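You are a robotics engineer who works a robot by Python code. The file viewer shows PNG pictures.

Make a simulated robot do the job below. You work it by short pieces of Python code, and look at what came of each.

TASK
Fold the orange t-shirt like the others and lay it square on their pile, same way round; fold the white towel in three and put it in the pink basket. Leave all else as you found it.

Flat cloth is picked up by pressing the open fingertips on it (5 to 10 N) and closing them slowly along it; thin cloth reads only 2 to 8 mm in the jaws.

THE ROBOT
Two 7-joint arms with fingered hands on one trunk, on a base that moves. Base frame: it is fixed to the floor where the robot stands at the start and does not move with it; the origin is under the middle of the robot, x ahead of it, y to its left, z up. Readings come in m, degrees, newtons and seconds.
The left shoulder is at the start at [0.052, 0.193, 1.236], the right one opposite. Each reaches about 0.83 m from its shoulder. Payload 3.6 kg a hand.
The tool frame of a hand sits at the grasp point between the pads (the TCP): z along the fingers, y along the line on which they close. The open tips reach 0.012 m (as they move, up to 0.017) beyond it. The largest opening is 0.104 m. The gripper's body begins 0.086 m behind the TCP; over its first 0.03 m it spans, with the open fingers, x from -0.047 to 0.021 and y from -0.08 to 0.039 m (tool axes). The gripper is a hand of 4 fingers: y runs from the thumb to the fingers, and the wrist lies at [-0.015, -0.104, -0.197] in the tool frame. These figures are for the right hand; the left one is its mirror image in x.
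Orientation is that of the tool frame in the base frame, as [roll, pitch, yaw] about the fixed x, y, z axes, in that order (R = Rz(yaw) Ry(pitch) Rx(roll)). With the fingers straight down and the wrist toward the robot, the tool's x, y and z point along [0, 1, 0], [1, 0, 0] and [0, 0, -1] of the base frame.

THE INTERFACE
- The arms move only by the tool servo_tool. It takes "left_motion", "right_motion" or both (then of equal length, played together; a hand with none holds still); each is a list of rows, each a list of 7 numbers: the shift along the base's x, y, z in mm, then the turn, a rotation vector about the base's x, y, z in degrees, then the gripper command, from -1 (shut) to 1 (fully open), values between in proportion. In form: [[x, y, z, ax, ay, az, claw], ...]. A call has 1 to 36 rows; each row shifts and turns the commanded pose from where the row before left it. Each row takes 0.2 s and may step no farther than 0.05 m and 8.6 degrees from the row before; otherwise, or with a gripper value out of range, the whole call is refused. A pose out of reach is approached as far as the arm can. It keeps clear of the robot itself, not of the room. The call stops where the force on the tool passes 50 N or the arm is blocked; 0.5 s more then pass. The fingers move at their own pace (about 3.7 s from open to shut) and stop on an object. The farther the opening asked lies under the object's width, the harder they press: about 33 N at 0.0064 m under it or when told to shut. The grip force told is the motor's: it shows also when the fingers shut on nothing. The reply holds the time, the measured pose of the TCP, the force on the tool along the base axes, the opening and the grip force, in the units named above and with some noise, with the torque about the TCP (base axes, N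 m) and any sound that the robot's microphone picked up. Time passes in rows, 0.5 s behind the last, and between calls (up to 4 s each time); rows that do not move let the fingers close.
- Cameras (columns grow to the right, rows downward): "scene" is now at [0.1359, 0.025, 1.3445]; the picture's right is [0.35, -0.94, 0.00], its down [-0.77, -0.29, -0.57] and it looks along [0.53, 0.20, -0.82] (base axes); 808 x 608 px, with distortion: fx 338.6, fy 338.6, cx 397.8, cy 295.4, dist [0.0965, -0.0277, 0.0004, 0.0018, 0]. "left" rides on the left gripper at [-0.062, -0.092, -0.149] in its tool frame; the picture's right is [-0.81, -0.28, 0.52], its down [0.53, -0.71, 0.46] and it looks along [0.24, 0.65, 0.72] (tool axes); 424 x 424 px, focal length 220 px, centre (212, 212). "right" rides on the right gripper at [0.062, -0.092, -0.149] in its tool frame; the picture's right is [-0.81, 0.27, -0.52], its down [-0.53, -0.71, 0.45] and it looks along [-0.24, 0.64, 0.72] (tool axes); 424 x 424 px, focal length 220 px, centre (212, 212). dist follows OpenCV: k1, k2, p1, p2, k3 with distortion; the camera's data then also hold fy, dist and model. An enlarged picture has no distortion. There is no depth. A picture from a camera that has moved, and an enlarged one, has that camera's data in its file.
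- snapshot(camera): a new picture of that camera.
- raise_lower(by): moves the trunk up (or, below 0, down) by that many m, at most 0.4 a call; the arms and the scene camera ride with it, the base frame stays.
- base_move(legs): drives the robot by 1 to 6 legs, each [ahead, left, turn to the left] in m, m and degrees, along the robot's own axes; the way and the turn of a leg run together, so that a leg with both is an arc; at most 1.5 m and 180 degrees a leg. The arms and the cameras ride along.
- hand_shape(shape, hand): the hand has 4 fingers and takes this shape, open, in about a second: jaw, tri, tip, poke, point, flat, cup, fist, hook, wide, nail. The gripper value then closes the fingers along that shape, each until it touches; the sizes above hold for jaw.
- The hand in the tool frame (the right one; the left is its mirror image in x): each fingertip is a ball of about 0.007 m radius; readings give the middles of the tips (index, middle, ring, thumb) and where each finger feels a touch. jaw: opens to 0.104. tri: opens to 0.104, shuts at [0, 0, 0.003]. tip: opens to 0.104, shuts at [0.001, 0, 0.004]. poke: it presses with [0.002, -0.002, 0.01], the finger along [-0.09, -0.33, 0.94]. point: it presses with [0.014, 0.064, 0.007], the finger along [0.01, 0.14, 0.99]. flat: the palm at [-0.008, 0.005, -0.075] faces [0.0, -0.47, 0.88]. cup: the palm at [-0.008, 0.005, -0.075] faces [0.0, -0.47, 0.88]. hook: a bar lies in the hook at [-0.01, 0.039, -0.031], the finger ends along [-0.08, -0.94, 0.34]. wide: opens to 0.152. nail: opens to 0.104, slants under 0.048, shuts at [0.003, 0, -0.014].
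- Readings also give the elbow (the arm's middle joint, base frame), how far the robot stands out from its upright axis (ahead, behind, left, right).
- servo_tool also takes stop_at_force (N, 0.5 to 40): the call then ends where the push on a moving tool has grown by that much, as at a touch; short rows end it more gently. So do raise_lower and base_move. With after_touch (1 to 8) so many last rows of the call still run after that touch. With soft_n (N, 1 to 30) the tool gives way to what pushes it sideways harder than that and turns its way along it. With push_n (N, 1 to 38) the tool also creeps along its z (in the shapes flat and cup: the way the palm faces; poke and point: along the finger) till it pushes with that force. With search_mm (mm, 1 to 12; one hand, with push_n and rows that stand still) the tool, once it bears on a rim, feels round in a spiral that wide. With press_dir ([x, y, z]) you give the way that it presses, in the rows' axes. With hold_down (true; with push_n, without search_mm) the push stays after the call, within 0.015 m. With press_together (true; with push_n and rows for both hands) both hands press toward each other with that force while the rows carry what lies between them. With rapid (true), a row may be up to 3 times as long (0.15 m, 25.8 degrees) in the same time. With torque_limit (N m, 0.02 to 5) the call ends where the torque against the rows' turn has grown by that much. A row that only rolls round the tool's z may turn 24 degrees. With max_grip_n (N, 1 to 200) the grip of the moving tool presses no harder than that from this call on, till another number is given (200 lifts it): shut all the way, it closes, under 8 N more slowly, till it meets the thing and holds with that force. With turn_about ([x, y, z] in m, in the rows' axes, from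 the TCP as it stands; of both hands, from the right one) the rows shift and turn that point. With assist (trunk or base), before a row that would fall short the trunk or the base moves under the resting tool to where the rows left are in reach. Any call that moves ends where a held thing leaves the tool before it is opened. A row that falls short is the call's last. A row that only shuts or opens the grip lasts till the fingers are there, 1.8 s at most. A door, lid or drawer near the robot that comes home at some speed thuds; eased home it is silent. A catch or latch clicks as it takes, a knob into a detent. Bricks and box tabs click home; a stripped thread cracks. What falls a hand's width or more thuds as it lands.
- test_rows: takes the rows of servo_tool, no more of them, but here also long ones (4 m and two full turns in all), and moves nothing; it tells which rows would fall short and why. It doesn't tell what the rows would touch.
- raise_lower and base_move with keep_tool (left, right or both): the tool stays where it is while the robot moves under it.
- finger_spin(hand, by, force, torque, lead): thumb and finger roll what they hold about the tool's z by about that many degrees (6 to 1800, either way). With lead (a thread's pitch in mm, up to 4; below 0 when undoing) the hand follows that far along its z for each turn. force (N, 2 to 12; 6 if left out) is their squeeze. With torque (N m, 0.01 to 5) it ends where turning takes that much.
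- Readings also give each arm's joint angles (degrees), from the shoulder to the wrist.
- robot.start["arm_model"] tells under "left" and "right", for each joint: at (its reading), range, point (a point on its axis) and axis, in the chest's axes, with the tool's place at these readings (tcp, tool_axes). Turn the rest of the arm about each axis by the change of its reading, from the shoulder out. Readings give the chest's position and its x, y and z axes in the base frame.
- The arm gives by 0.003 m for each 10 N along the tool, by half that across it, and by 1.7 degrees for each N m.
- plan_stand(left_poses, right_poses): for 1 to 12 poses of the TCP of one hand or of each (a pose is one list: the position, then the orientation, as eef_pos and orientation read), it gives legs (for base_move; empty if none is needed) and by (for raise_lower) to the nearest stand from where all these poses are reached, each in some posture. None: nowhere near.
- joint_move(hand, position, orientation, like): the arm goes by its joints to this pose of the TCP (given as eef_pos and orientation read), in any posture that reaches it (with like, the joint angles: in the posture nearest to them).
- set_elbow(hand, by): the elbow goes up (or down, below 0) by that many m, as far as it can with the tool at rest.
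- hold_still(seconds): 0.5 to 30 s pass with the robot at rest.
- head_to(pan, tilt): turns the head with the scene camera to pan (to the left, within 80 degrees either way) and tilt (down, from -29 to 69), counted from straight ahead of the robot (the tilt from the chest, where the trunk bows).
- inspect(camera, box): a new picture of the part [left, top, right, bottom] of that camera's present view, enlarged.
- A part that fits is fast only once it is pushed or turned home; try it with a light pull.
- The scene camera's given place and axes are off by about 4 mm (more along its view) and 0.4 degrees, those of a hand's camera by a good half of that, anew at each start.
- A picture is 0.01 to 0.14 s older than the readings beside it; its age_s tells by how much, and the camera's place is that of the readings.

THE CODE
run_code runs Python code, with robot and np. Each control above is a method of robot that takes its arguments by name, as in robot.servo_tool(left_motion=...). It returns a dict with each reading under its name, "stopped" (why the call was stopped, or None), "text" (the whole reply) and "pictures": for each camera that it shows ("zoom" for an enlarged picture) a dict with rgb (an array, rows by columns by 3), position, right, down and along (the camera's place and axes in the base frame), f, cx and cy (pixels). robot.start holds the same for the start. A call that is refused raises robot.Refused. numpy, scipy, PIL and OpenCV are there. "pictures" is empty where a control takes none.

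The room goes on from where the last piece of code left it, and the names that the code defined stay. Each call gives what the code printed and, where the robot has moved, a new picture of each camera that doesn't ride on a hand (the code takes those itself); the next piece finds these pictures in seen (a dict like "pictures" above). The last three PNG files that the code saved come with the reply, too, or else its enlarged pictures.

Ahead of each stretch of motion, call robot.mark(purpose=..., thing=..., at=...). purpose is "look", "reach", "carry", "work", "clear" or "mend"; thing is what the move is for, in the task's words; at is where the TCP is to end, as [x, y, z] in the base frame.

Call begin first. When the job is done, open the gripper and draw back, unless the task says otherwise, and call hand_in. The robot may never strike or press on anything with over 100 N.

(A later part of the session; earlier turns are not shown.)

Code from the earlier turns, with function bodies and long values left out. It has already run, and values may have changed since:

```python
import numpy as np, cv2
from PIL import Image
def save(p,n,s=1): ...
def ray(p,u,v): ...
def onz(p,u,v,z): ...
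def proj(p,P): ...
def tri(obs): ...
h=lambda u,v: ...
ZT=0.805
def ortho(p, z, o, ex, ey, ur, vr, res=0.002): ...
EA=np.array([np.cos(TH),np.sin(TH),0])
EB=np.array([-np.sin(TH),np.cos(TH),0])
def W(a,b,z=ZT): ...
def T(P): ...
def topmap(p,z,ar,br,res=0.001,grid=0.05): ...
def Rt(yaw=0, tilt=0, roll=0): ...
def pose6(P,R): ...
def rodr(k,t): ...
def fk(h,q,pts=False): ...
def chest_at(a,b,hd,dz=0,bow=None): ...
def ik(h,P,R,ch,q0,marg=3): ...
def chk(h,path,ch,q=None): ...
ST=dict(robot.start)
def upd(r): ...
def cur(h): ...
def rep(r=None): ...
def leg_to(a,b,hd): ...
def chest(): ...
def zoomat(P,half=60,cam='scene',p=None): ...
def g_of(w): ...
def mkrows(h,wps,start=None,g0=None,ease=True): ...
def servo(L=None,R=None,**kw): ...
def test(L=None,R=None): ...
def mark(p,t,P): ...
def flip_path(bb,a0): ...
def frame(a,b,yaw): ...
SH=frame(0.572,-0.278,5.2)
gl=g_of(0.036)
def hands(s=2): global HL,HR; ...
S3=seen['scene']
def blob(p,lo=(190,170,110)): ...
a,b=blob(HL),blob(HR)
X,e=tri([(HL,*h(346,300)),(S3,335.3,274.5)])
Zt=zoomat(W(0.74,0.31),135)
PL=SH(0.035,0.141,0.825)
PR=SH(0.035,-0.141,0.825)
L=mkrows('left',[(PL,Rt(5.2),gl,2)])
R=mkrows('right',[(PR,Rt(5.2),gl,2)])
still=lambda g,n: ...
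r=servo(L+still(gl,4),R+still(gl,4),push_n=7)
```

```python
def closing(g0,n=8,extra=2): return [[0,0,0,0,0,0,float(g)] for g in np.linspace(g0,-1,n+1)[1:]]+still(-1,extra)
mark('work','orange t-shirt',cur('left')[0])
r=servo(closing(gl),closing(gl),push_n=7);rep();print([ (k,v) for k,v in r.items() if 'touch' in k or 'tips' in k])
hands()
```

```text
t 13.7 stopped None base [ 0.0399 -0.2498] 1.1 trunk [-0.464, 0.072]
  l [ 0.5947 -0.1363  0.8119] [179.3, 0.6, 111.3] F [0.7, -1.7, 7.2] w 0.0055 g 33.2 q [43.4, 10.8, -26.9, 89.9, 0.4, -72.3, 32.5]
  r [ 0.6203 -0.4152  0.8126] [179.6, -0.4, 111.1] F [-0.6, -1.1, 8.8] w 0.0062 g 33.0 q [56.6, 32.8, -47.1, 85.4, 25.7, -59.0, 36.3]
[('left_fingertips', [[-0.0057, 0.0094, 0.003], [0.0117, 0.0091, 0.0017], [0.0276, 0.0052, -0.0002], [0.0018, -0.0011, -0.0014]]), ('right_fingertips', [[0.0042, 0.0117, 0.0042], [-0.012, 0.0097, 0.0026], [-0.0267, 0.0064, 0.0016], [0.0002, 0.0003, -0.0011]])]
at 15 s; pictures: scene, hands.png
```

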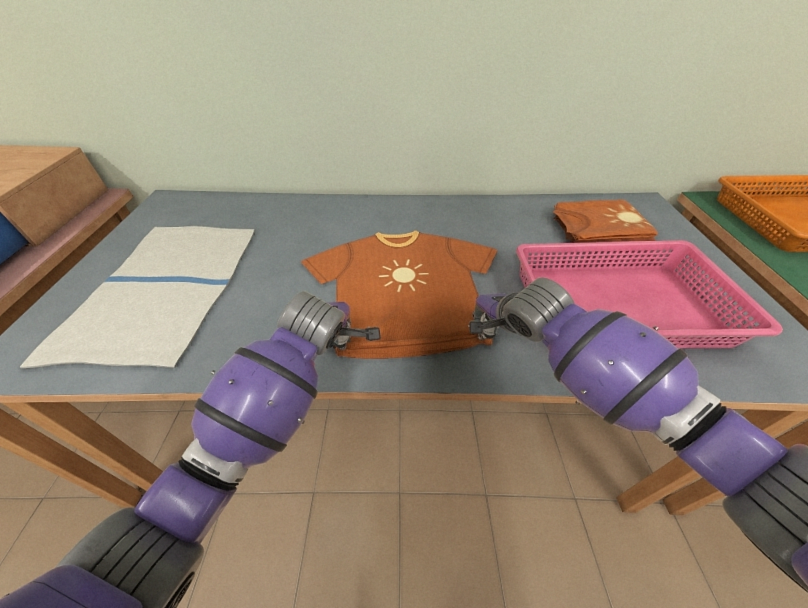

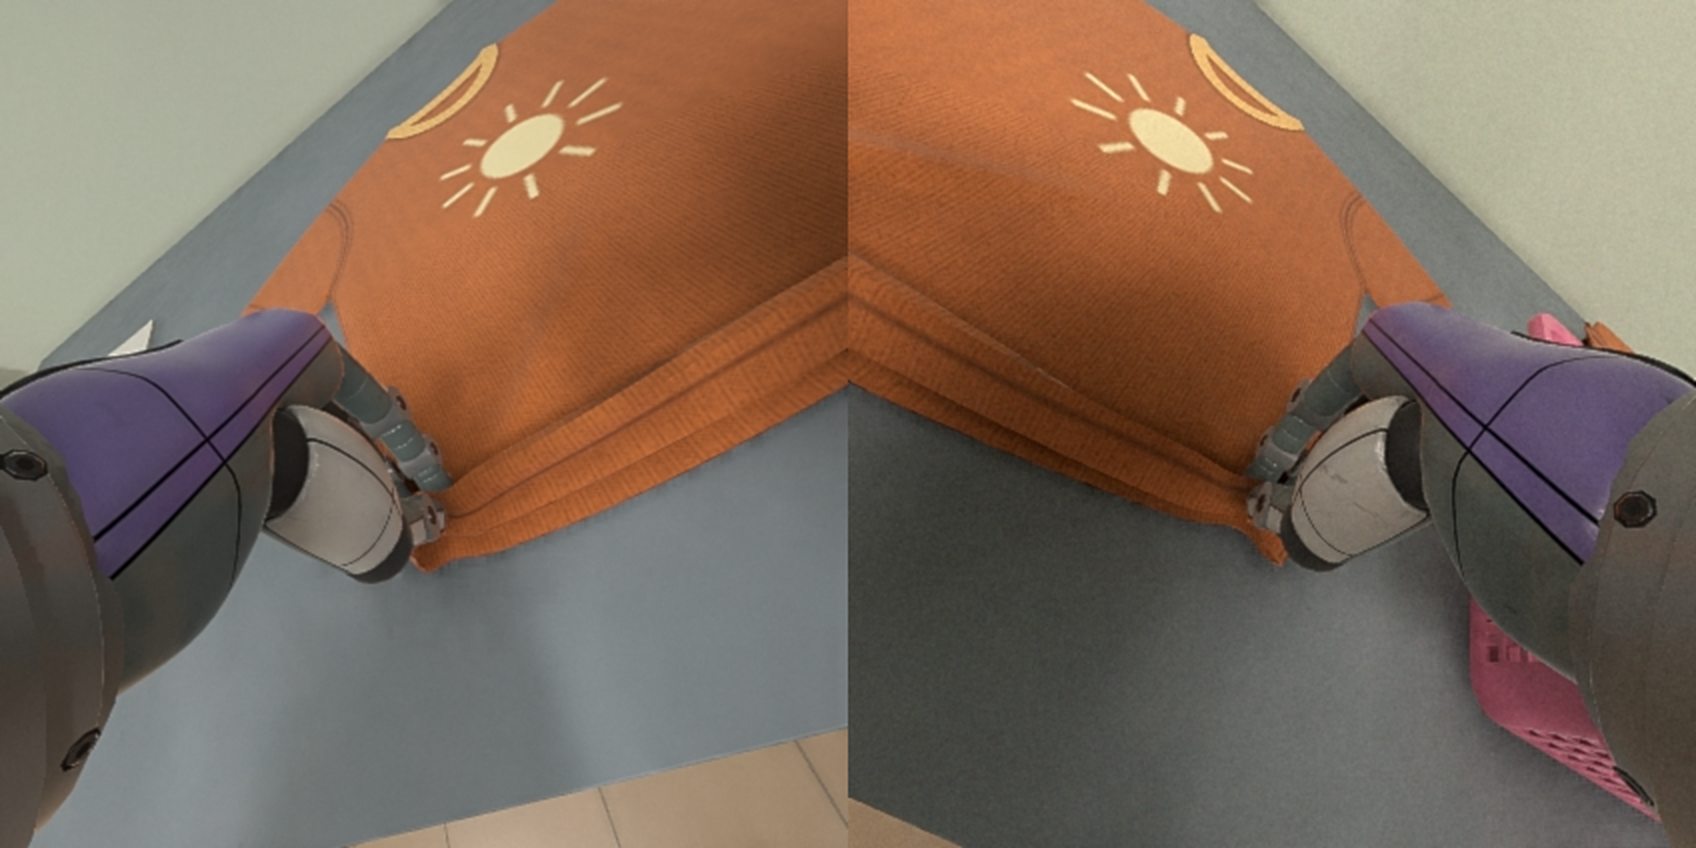

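```python
HALF=0.141
def pair(a,b,z,yaw=0,tilt=0,half=None,inw=0):
    half=half or HALF
    F=frame(a,b,yaw);return (F(0,half,z),Rt(yaw-inw,tilt)),(F(0,-half,z),Rt(yaw+inw,tilt))
def both(seq,g=-1,**kw):
    L=mkrows('left',[(*p[0],g,n) for p,n in seq]);R=mkrows('right',[(*p[1],g,n) for p,n in seq]);return L,R
mark('work','orange t-shirt',W(0.66,-0.125,1.02))
L,R=both([(pair(0.615,-0.275,0.86,5.2,2),3),(pair(0.66,-0.266,1.02,4,12),7)])
r=servo(L,R);rep();hands()
```

```text
t 17.8 stopped None base [ 0.0399 -0.2498] 1.1 trunk [-0.464, 0.072]
  l [ 0.65   -0.1236  1.0166] [168.7, -0.3, 110.3] F [0.2, -0.3, 0.1] w 0.0036 g 33.2 q [62.0, 13.0, -25.4, 101.0, 6.0, -89.7, 29.0]
  r [ 0.6694 -0.4069  1.016 ] [168.5, 0.3, 109.7] F [-0.7, 0.4, -0.5] w 0.0044 g 33.1 q [71.9, 34.1, -41.5, 98.2, 28.7, -75.9, 37.1]
at 18 s; pictures: scene, hands.png
```

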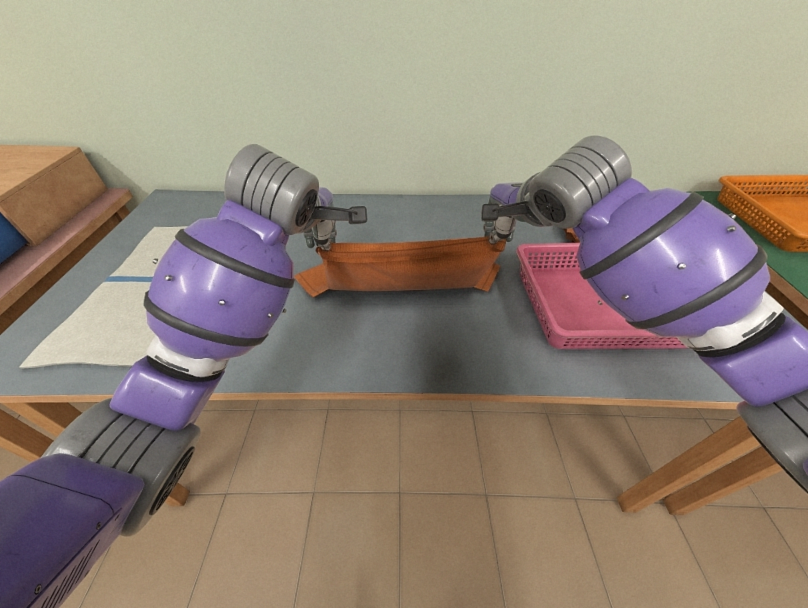

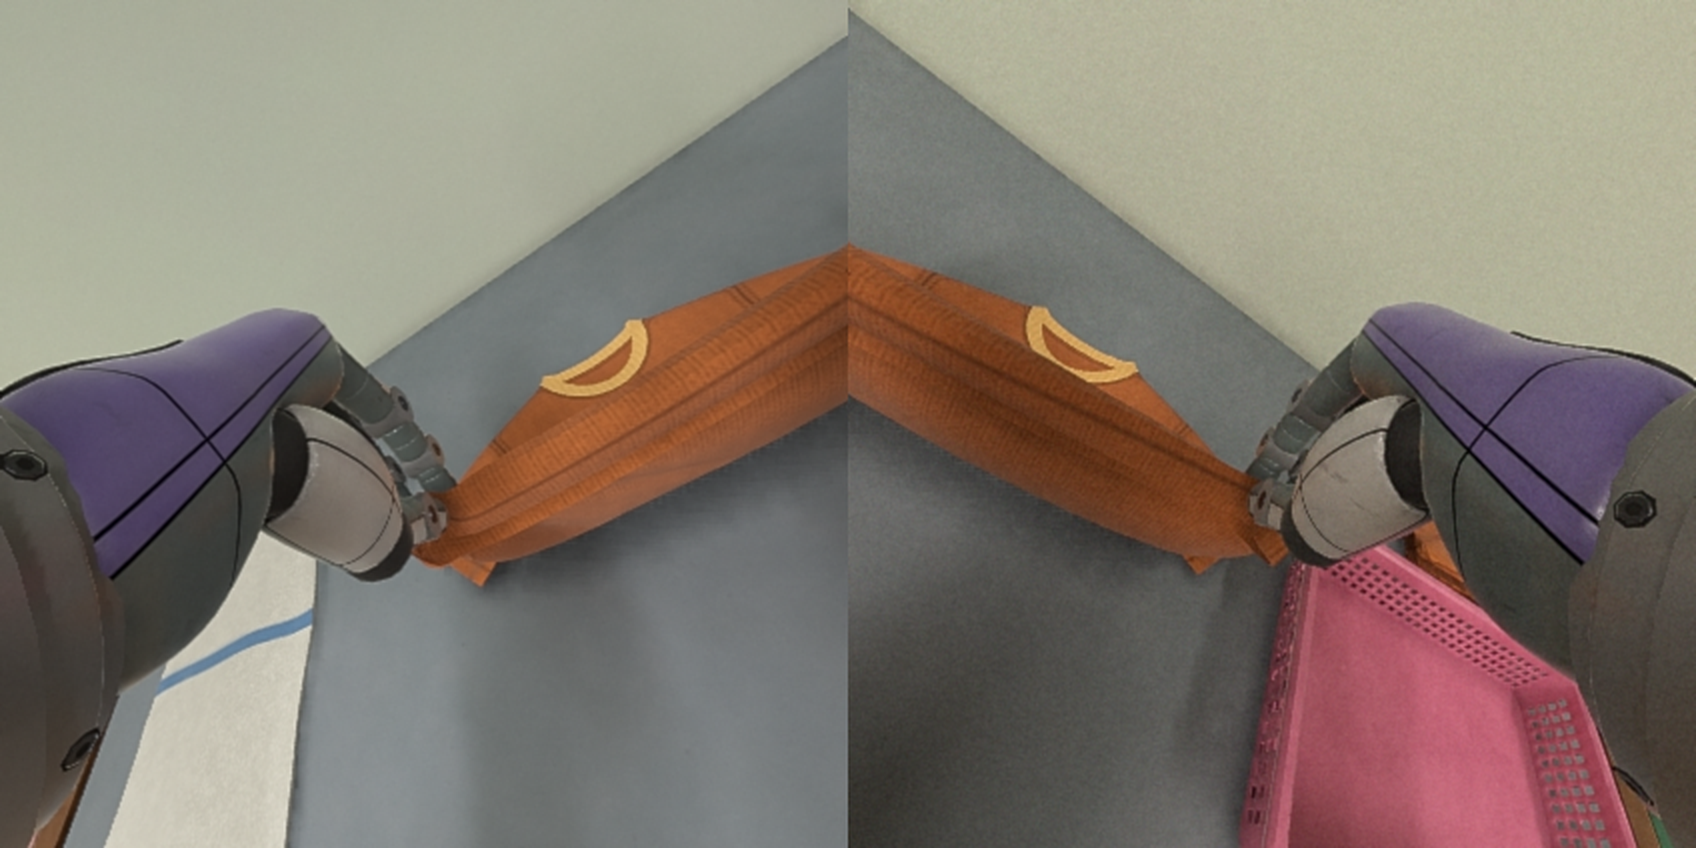

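```python
mark('work','orange t-shirt',W(0.565,-0.06,1.26))
L,R=both([(pair(0.635,-0.235,1.16,2,20),6),(pair(0.565,-0.20,1.26,0,27),7)])
test(L,R)
r=servo(L,R);rep();hands()
Z=zoomat(W(0.565,-0.2,1.0),200);save(Z,'a.png')
```

```text
every row is in reach
left fingertips at the last pose, as now bent (base frame): [[0.57, 0.094, 1.261], [0.564, 0.112, 1.261], [0.555, 0.125, 1.262], [0.557, 0.099, 1.259]]
right fingertips at the last pose, as now bent (base frame): [[0.648, -0.165, 1.261], [0.648, -0.182, 1.261], [0.648, -0.198, 1.261], [0.637, -0.172, 1.261]]
t 21.4 stopped None base [ 0.0399 -0.2498] 1.1 trunk [-0.464, 0.072]
  l [ 0.5647 -0.0592  1.2596] [153.0, -0.3, 105.7] F [0.1, 0.2, -0.3] w 0.0024 g 33.0 q [82.0, 22.2, -12.1, 124.7, 24.0, -114.1, 24.0]
  r [ 0.5641 -0.3417  1.259 ] [153.1, -0.1, 106.1] F [-1.1, 0.6, -1.4] w 0.0044 g 33.3 q [97.6, 28.0, -40.9, 123.6, 31.1, -111.6, 52.9]
at 24 s; pictures: scene, hands.png, a.png
```

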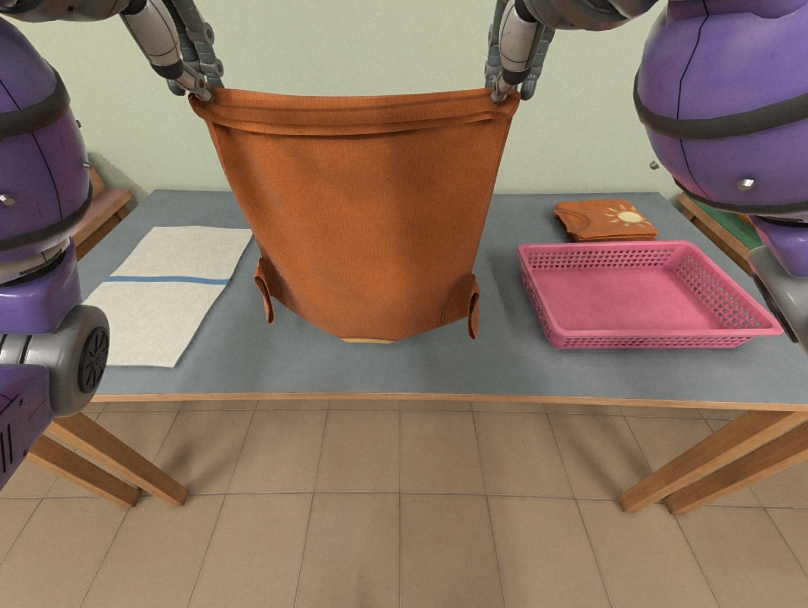

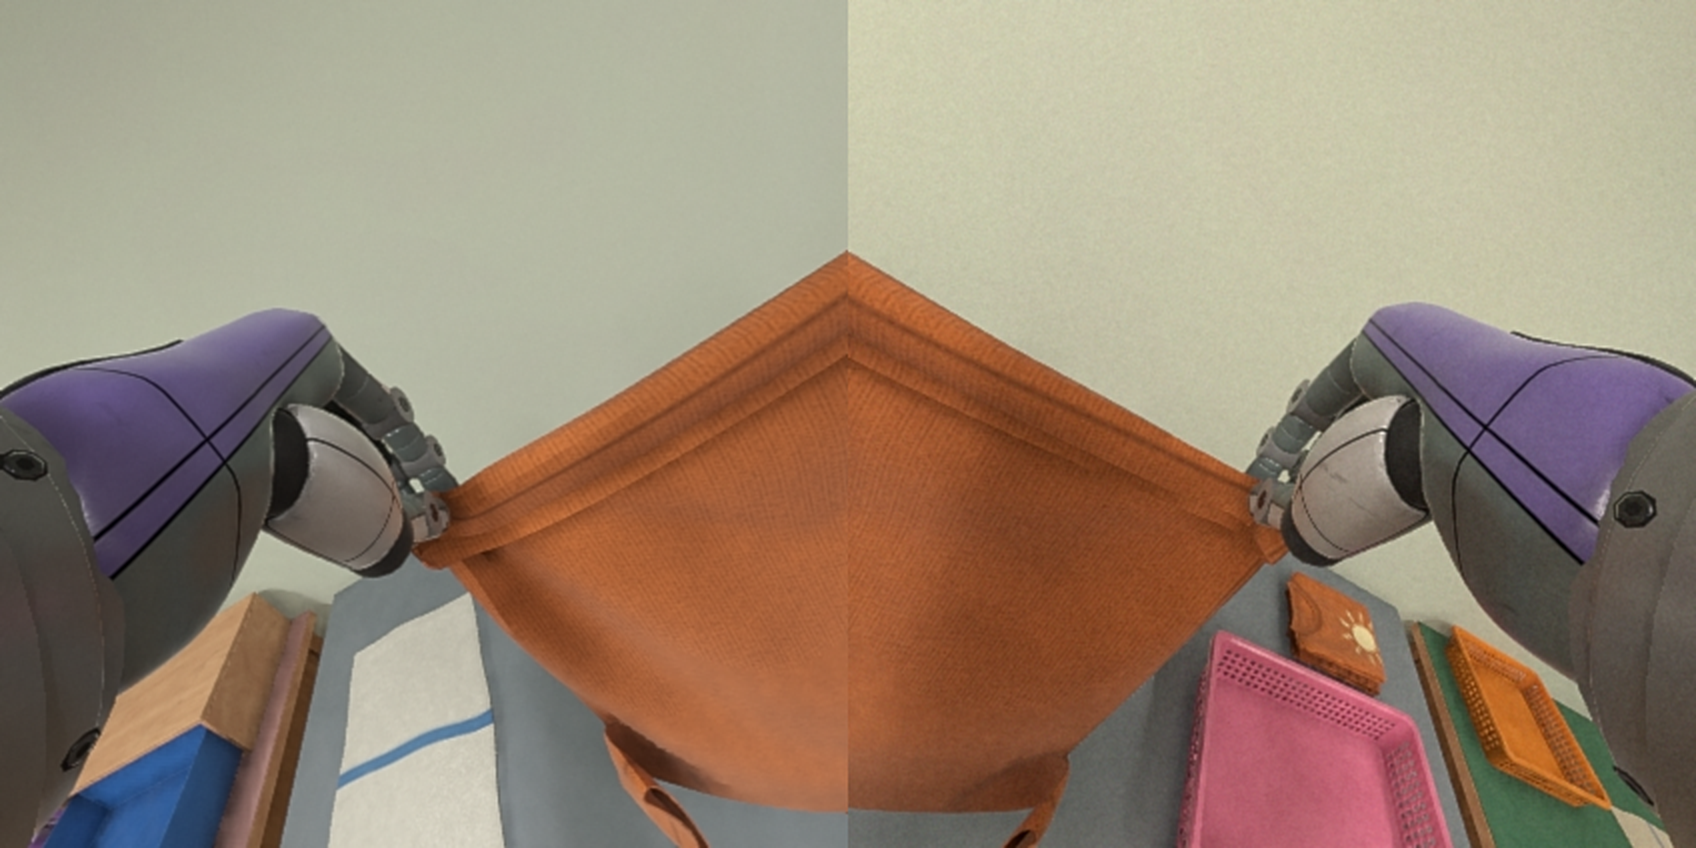

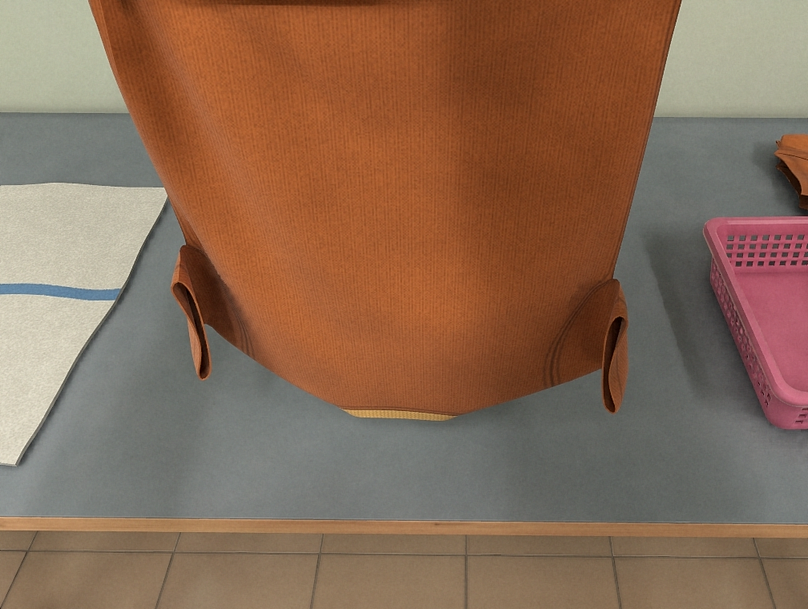

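```python
mark('work','orange t-shirt',W(0.795,-0.06,0.985))
L,R=both([(pair(0.572,-0.20,1.21,0,27),3),(pair(0.612,-0.20,1.165,0,26),3),(pair(0.675,-0.20,1.105,0,25),4),(pair(0.795,-0.20,0.985,0,22),8)])
test(L,R)
r=servo(L,R);rep();hands()
Z=zoomat(W(0.68,-0.2,0.85),160);save(Z,'a.png')
```

```text
every row is in reach
left fingertips at the last pose, as now bent (base frame): [[0.792, 0.157, 0.985], [0.786, 0.173, 0.986], [0.776, 0.188, 0.987], [0.779, 0.162, 0.985]]
right fingertips at the last pose, as now bent (base frame): [[0.87, -0.101, 0.987], [0.87, -0.118, 0.986], [0.87, -0.134, 0.987], [0.86, -0.108, 0.987]]
t 28.4 stopped None base [ 0.0399 -0.2498] 1.1 trunk [-0.464, 0.072]
  l [ 0.7948 -0.0591  0.986 ] [157.7, 0.2, 105.6] F [0.0, 0.0, 0.1] w 0.0023 g 33.4 q [73.4, 13.6, -23.8, 61.3, 13.8, -49.3, 16.2]
  r [ 0.7949 -0.3407  0.9856] [157.7, -0.2, 106.0] F [-1.2, 0.4, -1.1] w 0.0044 g 33.3 q [83.5, 16.0, -55.2, 60.9, 14.5, -50.7, 47.2]
at 29 s; pictures: scene, hands.png, a.png
```

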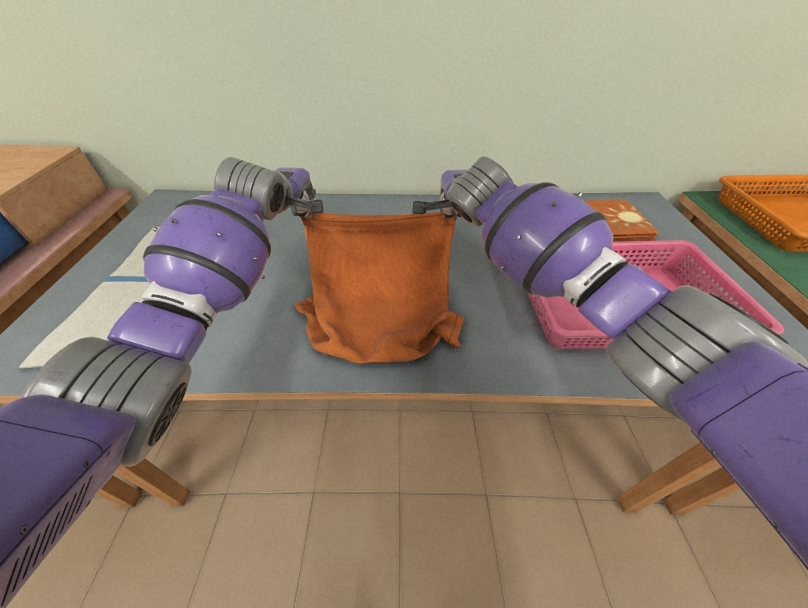

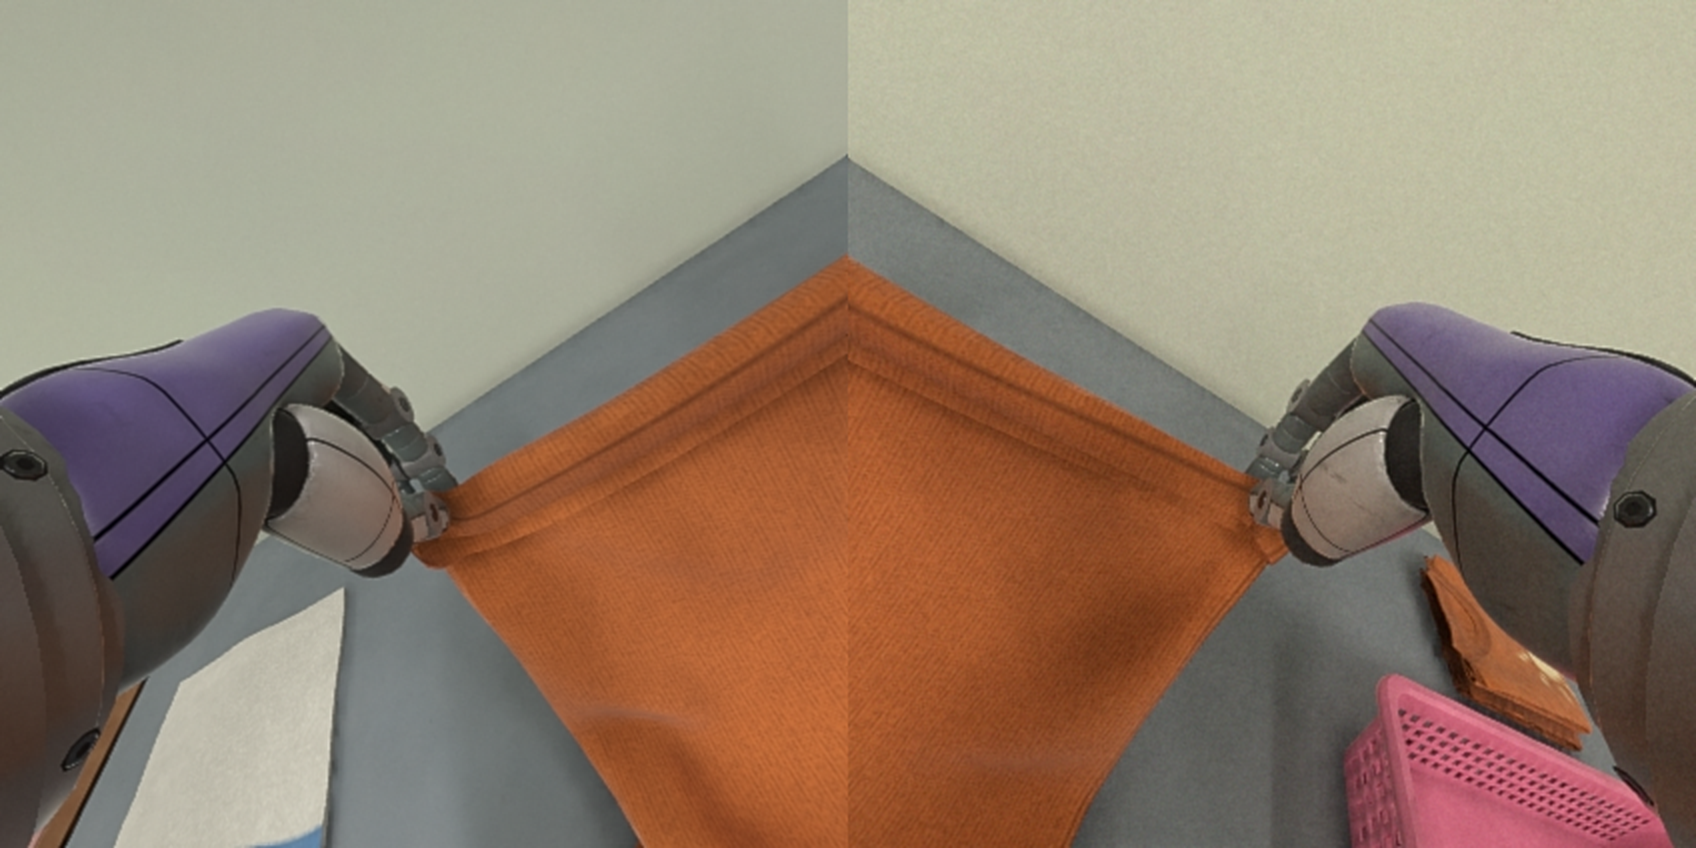

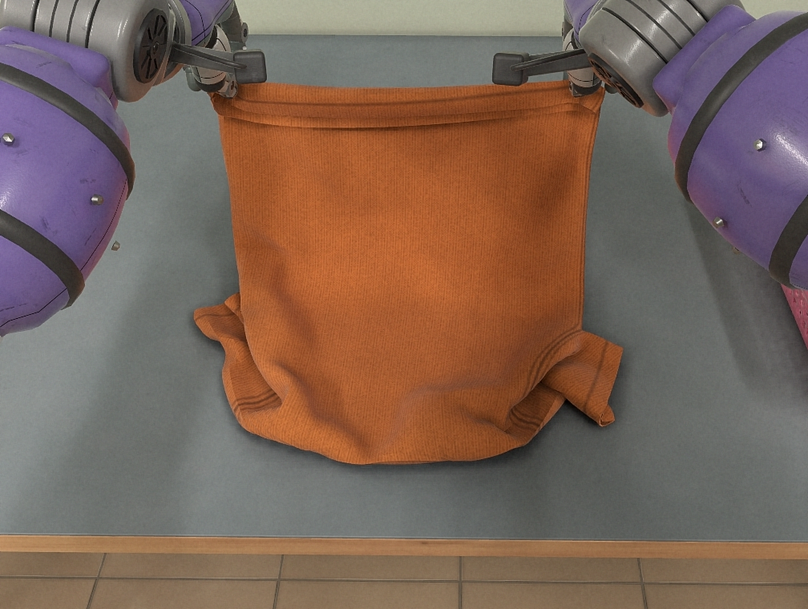

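```python
mark('mend','orange t-shirt',W(0.43,-0.06,1.22))
L,R=both([(pair(0.69,-0.20,1.13,0,25),6),(pair(0.58,-0.20,1.22,0,27),6)])
r=servo(L,R)
r=upd(robot.base_move(legs=[leg_to(-0.11,-0.25,1.1)]));rep()
Z=zoomat(W(0.45,-0.2,0.95),200);save(Z,'a.png')
```

```text
t 33.7 stopped None base [-0.1107 -0.25  ] 0.8 trunk [-0.464, 0.072]
  l [ 0.4316 -0.0586  1.2188] [153.3, -0.1, 105.9] F [0.2, 0.1, -0.2] w 0.0024 g 33.1 q [75.3, 25.5, -14.5, 125.0, 23.2, -106.4, 26.6]
  r [ 0.4313 -0.3399  1.2195] [153.2, 0.1, 105.8] F [-1.2, 0.4, -1.2] w 0.0044 g 32.7 q [93.6, 30.8, -45.6, 123.7, 27.8, -105.6, 55.5]
at 35 s; pictures: scene, a.png
```

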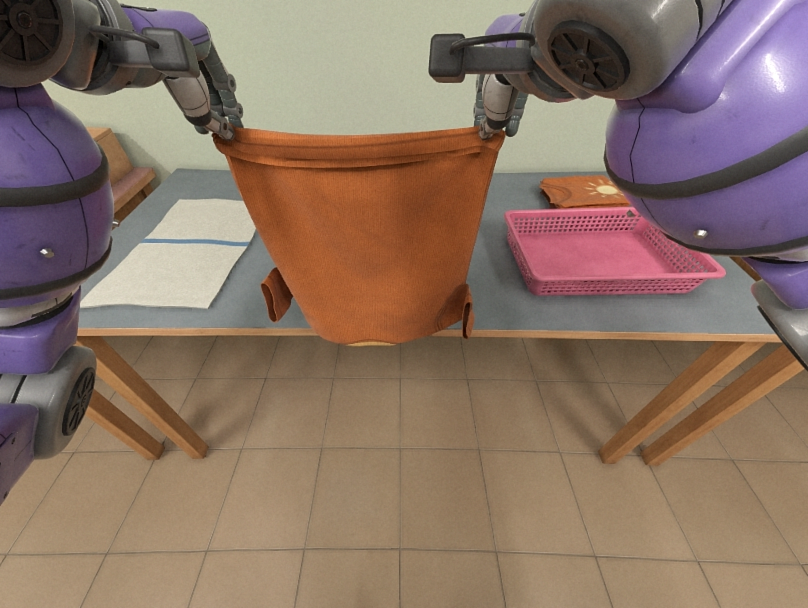

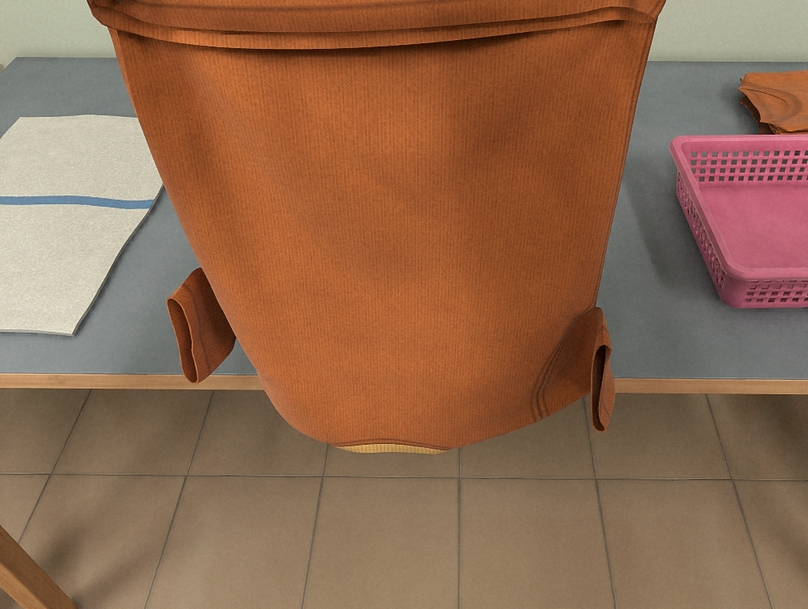

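```python
mark('mend','orange t-shirt',W(0.66,-0.06,0.875))
L,R=both([(pair(0.412,-0.20,1.10,0,22),4),(pair(0.42,-0.20,0.93,0,14),5),(pair(0.47,-0.20,0.875,0,10),3),(pair(0.60,-0.20,0.875,0,10),7)])
test(L,R)
r=servo(L,R);rep();hands()
Z=zoomat(W(0.5,-0.2,0.75),160);save(Z,'a.png')
```

```text
every row is in reach
left fingertips at the last pose, as now bent (base frame): [[0.604, 0.103, 0.873], [0.598, 0.119, 0.874], [0.588, 0.134, 0.876], [0.591, 0.108, 0.875]]
right fingertips at the last pose, as now bent (base frame): [[0.682, -0.155, 0.873], [0.682, -0.173, 0.874], [0.682, -0.188, 0.876], [0.672, -0.162, 0.877]]
t 40.0 stopped None base [-0.1111 -0.25  ] 0.8 trunk [-0.464, 0.072]
  l [ 0.5984 -0.0593  0.8757] [170.0, 0.1, 105.9] F [-0.2, 0.0, -0.4] w 0.0023 g 33.5 q [67.0, 13.0, -24.5, 57.6, 15.2, -51.5, 15.3]
  r [ 0.5983 -0.3406  0.8757] [170.2, -0.2, 106.0] F [-1.0, 0.3, -0.4] w 0.0044 g 32.6 q [78.2, 15.6, -59.4, 57.0, 21.2, -51.0, 46.2]
at 42 s; pictures: scene, hands.png, a.png
```

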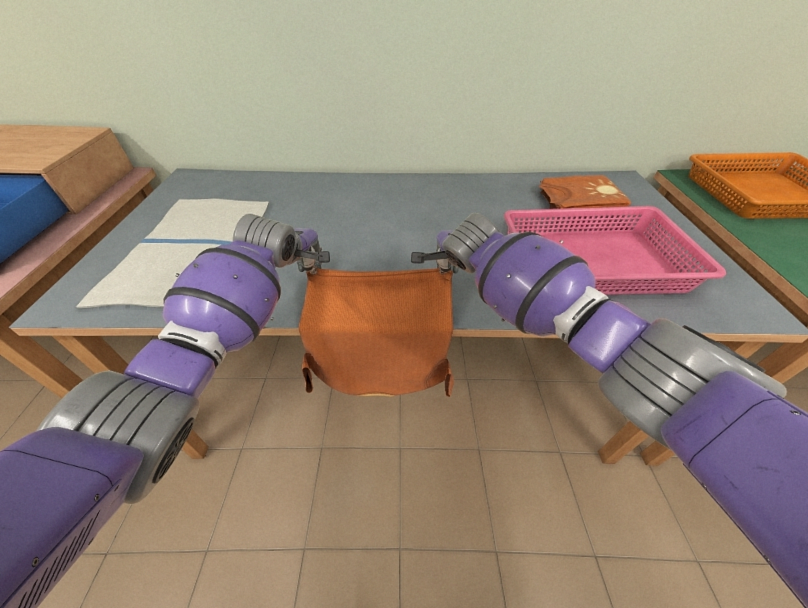

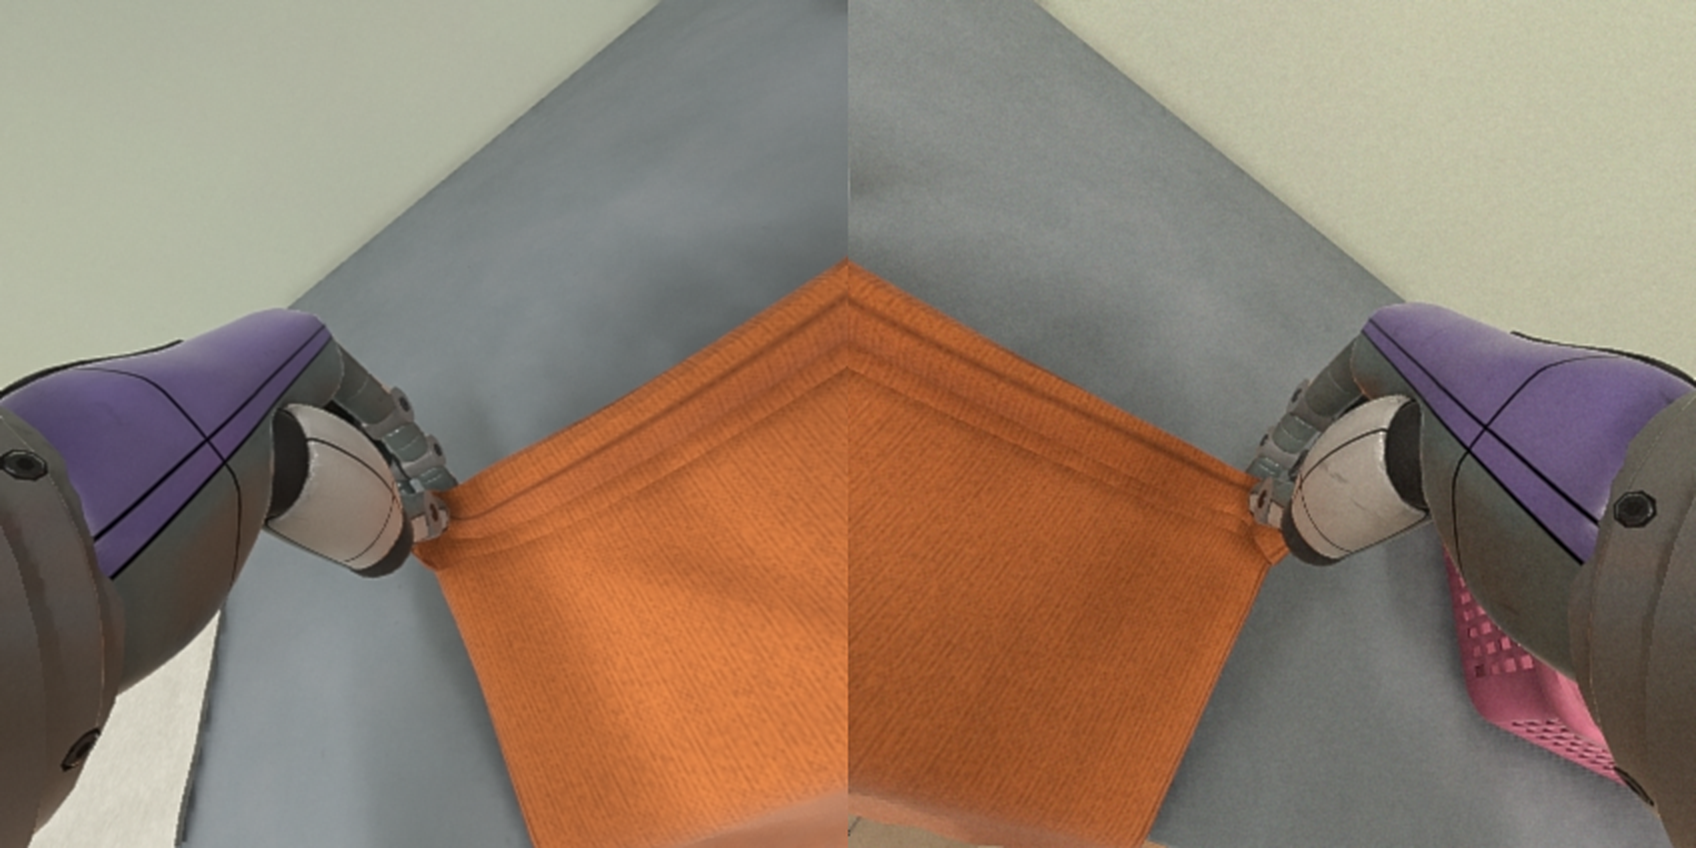

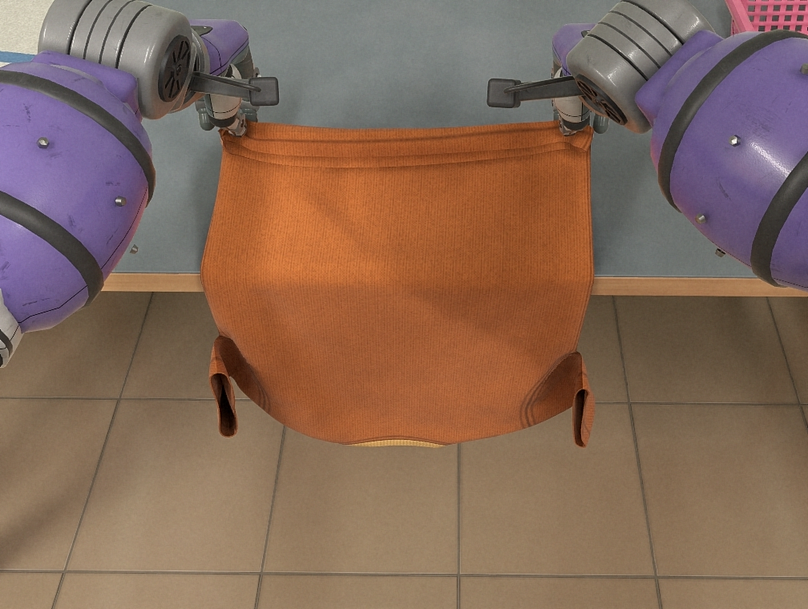

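```python
rep()
r=robot.snapshot(camera='scene');print(r['text']);p=r['pictures']['scene'];print(T(p['position']));save(p,'a.png')
p=robot.snapshot(camera='left')['pictures']['left'];print(T(p['position']),T(HL['position']))
```

```text
t 40.0 stopped None base [-0.1111 -0.25  ] 0.8 trunk [-0.464, 0.072]
  l [ 0.5984 -0.0593  0.8757] [170.0, 0.1, 105.9] F [-0.2, 0.0, -0.4] w 0.0023 g 33.5 q [67.0, 13.0, -24.5, 57.6, 15.2, -51.5, 15.3]
  r [ 0.5983 -0.3406  0.8757] [170.2, -0.2, 106.0] F [-1.0, 0.3, -0.4] w 0.0044 g 32.6 q [78.2, 15.6, -59.4, 57.0, 21.2, -51.0, 46.2]
taken
[ 0.0407 -0.2496  1.3582]
[ 0.4824 -0.1208  1.0071] [ 0.4825 -0.1208  1.0071]
at 42 s; pictures: a.png
```

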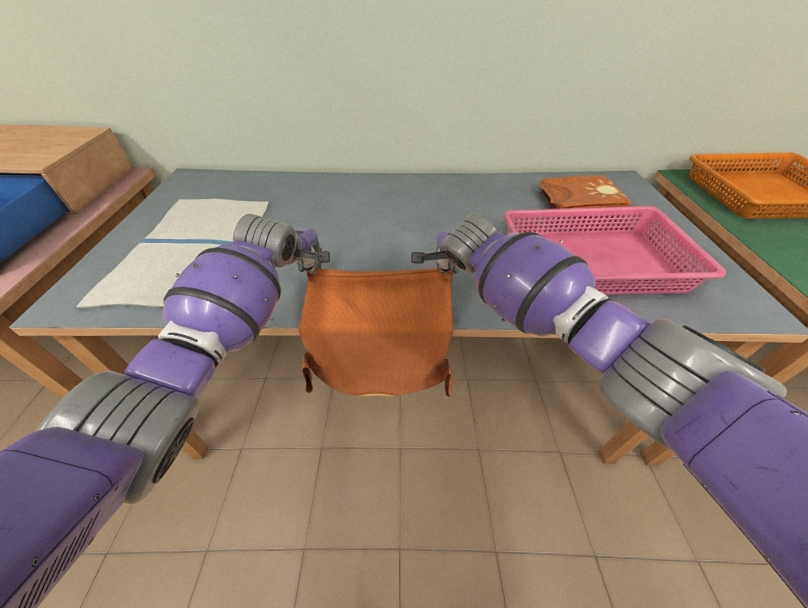

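```python
mark('work','orange t-shirt',W(0.885,-0.055,0.875))
r=upd(robot.base_move(legs=[[0.285,0,0]]));rep()
r=upd(robot.head_to(pan=0,tilt=58))
Z=zoomat(W(0.66,-0.2,0.8),220);save(Z,'a.png');hands()
```

```text
t 44.2 stopped None base [ 0.1758 -0.2474] 0.8 trunk [-0.463, 0.073]
  l [ 0.8843 -0.0549  0.875 ] [170.0, 0.1, 105.9] F [0.3, -0.3, 0.2] w 0.0023 g 32.8 q [67.0, 13.0, -24.5, 57.7, 15.2, -51.5, 15.3]
  r [ 0.8845 -0.3364  0.8746] [170.2, -0.2, 105.9] F [-1.2, 0.3, -0.6] w 0.0044 g 33.2 q [78.2, 15.5, -59.4, 56.8, 21.1, -50.8, 46.2]
at 46 s; pictures: scene, a.png, hands.png
```

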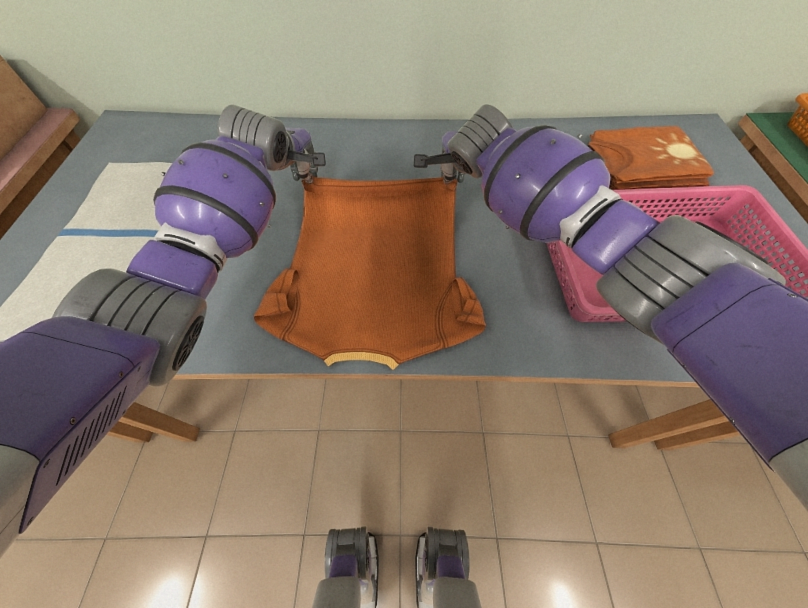

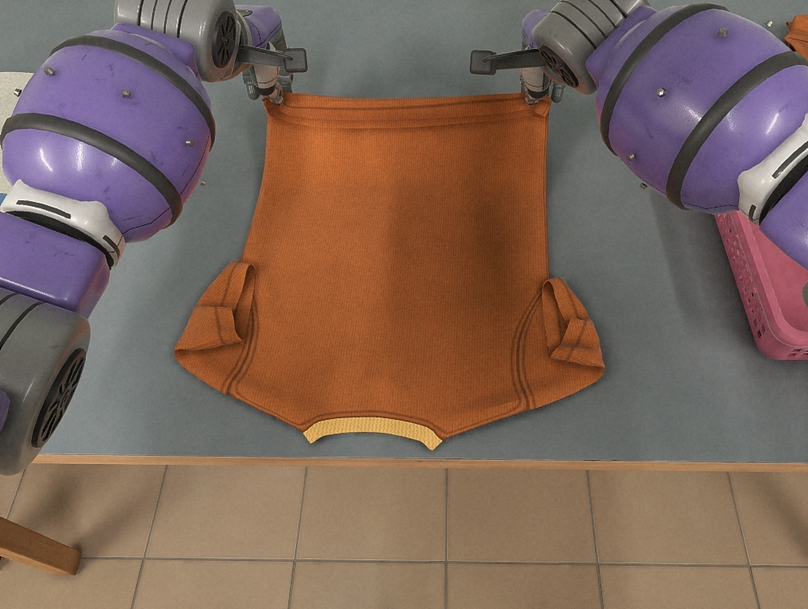

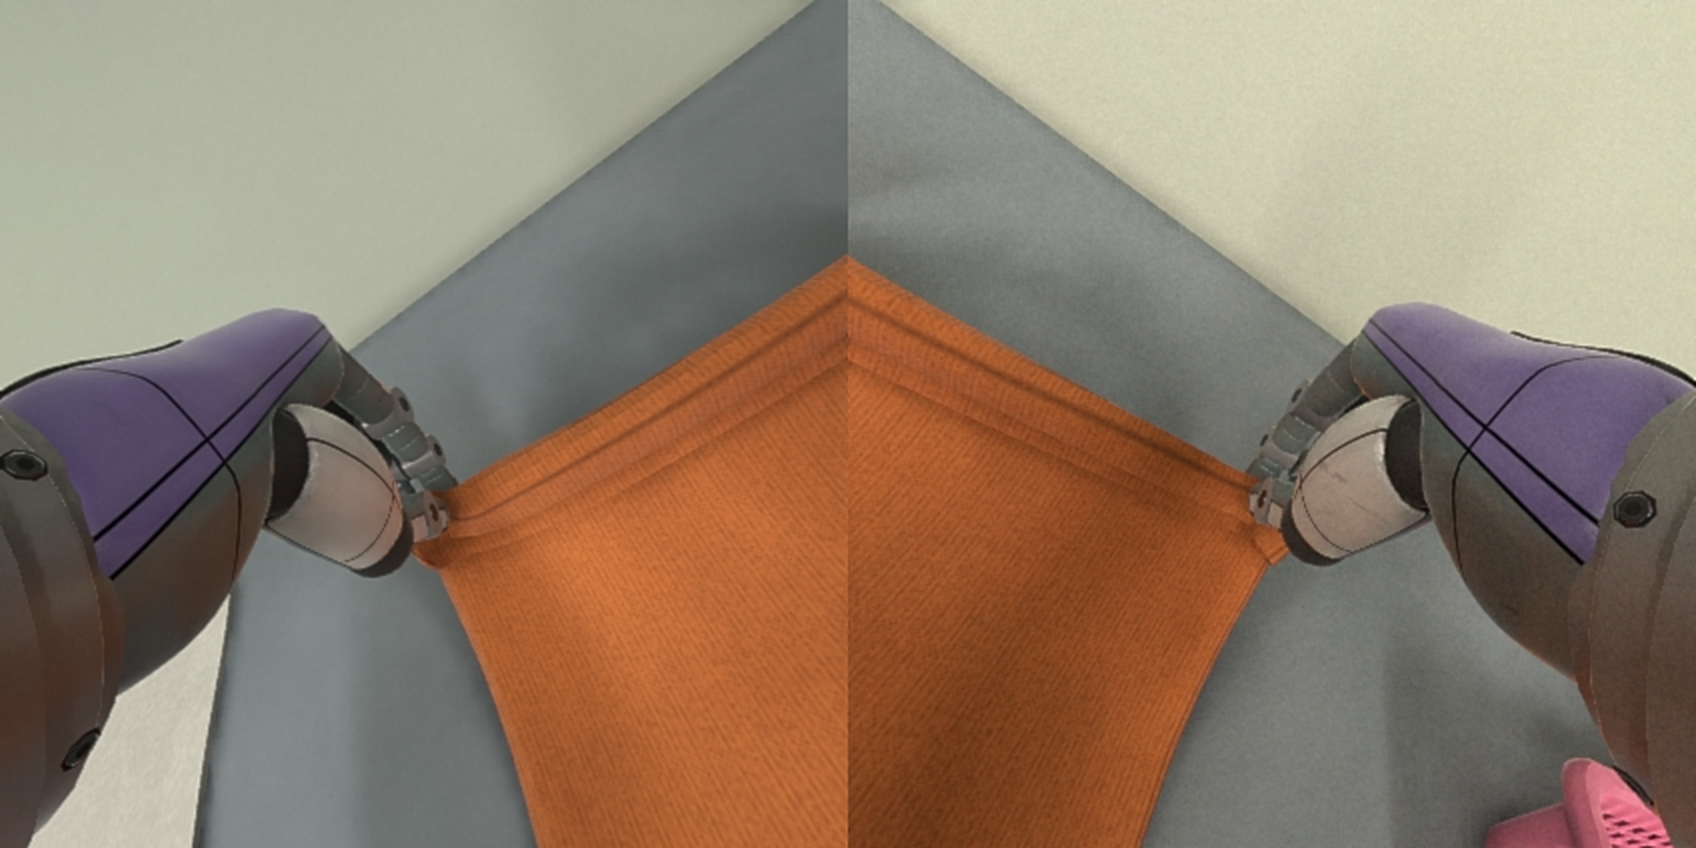

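```python
print(T(onz(seen['scene'],345,530,0.05)),T(onz(seen['scene'],345,580,0.3)))
Image.fromarray(topmap(Z,0.805,(0.45,1.05),(-0.5,0.1),0.0007)).save('b.png')
mark('work','orange t-shirt',cur('left')[0])
t0=ST['time_s']
r=upd(robot.base_move(legs=[leg_to(0.31,-0.20,0)],keep_tool='both'));rep();print(r['stands out'])
```

```text
[ 0.2742 -0.0836  0.05  ] [ 0.1919 -0.1248  0.3   ]
t 49.0 stopped None base [ 0.3099 -0.2017] 0.0 trunk [-0.463, 0.073]
  l [ 0.8838 -0.0556  0.8758] [169.9, 0.1, 105.6] F [0.5, 0.0, 0.1] w 0.0023 g 33.1 q [43.0, 18.2, -23.9, 100.7, 5.4, -70.0, 27.4]
  r [ 0.8844 -0.3374  0.8754] [170.3, -0.3, 105.6] F [-0.8, -0.1, -0.5] w 0.0044 g 33.0 q [62.5, 37.1, -57.6, 100.3, 15.2, -65.9, 58.0]
[0.62, 0.26, 0.35, 0.44]
at 49 s; pictures: scene, b.png
```

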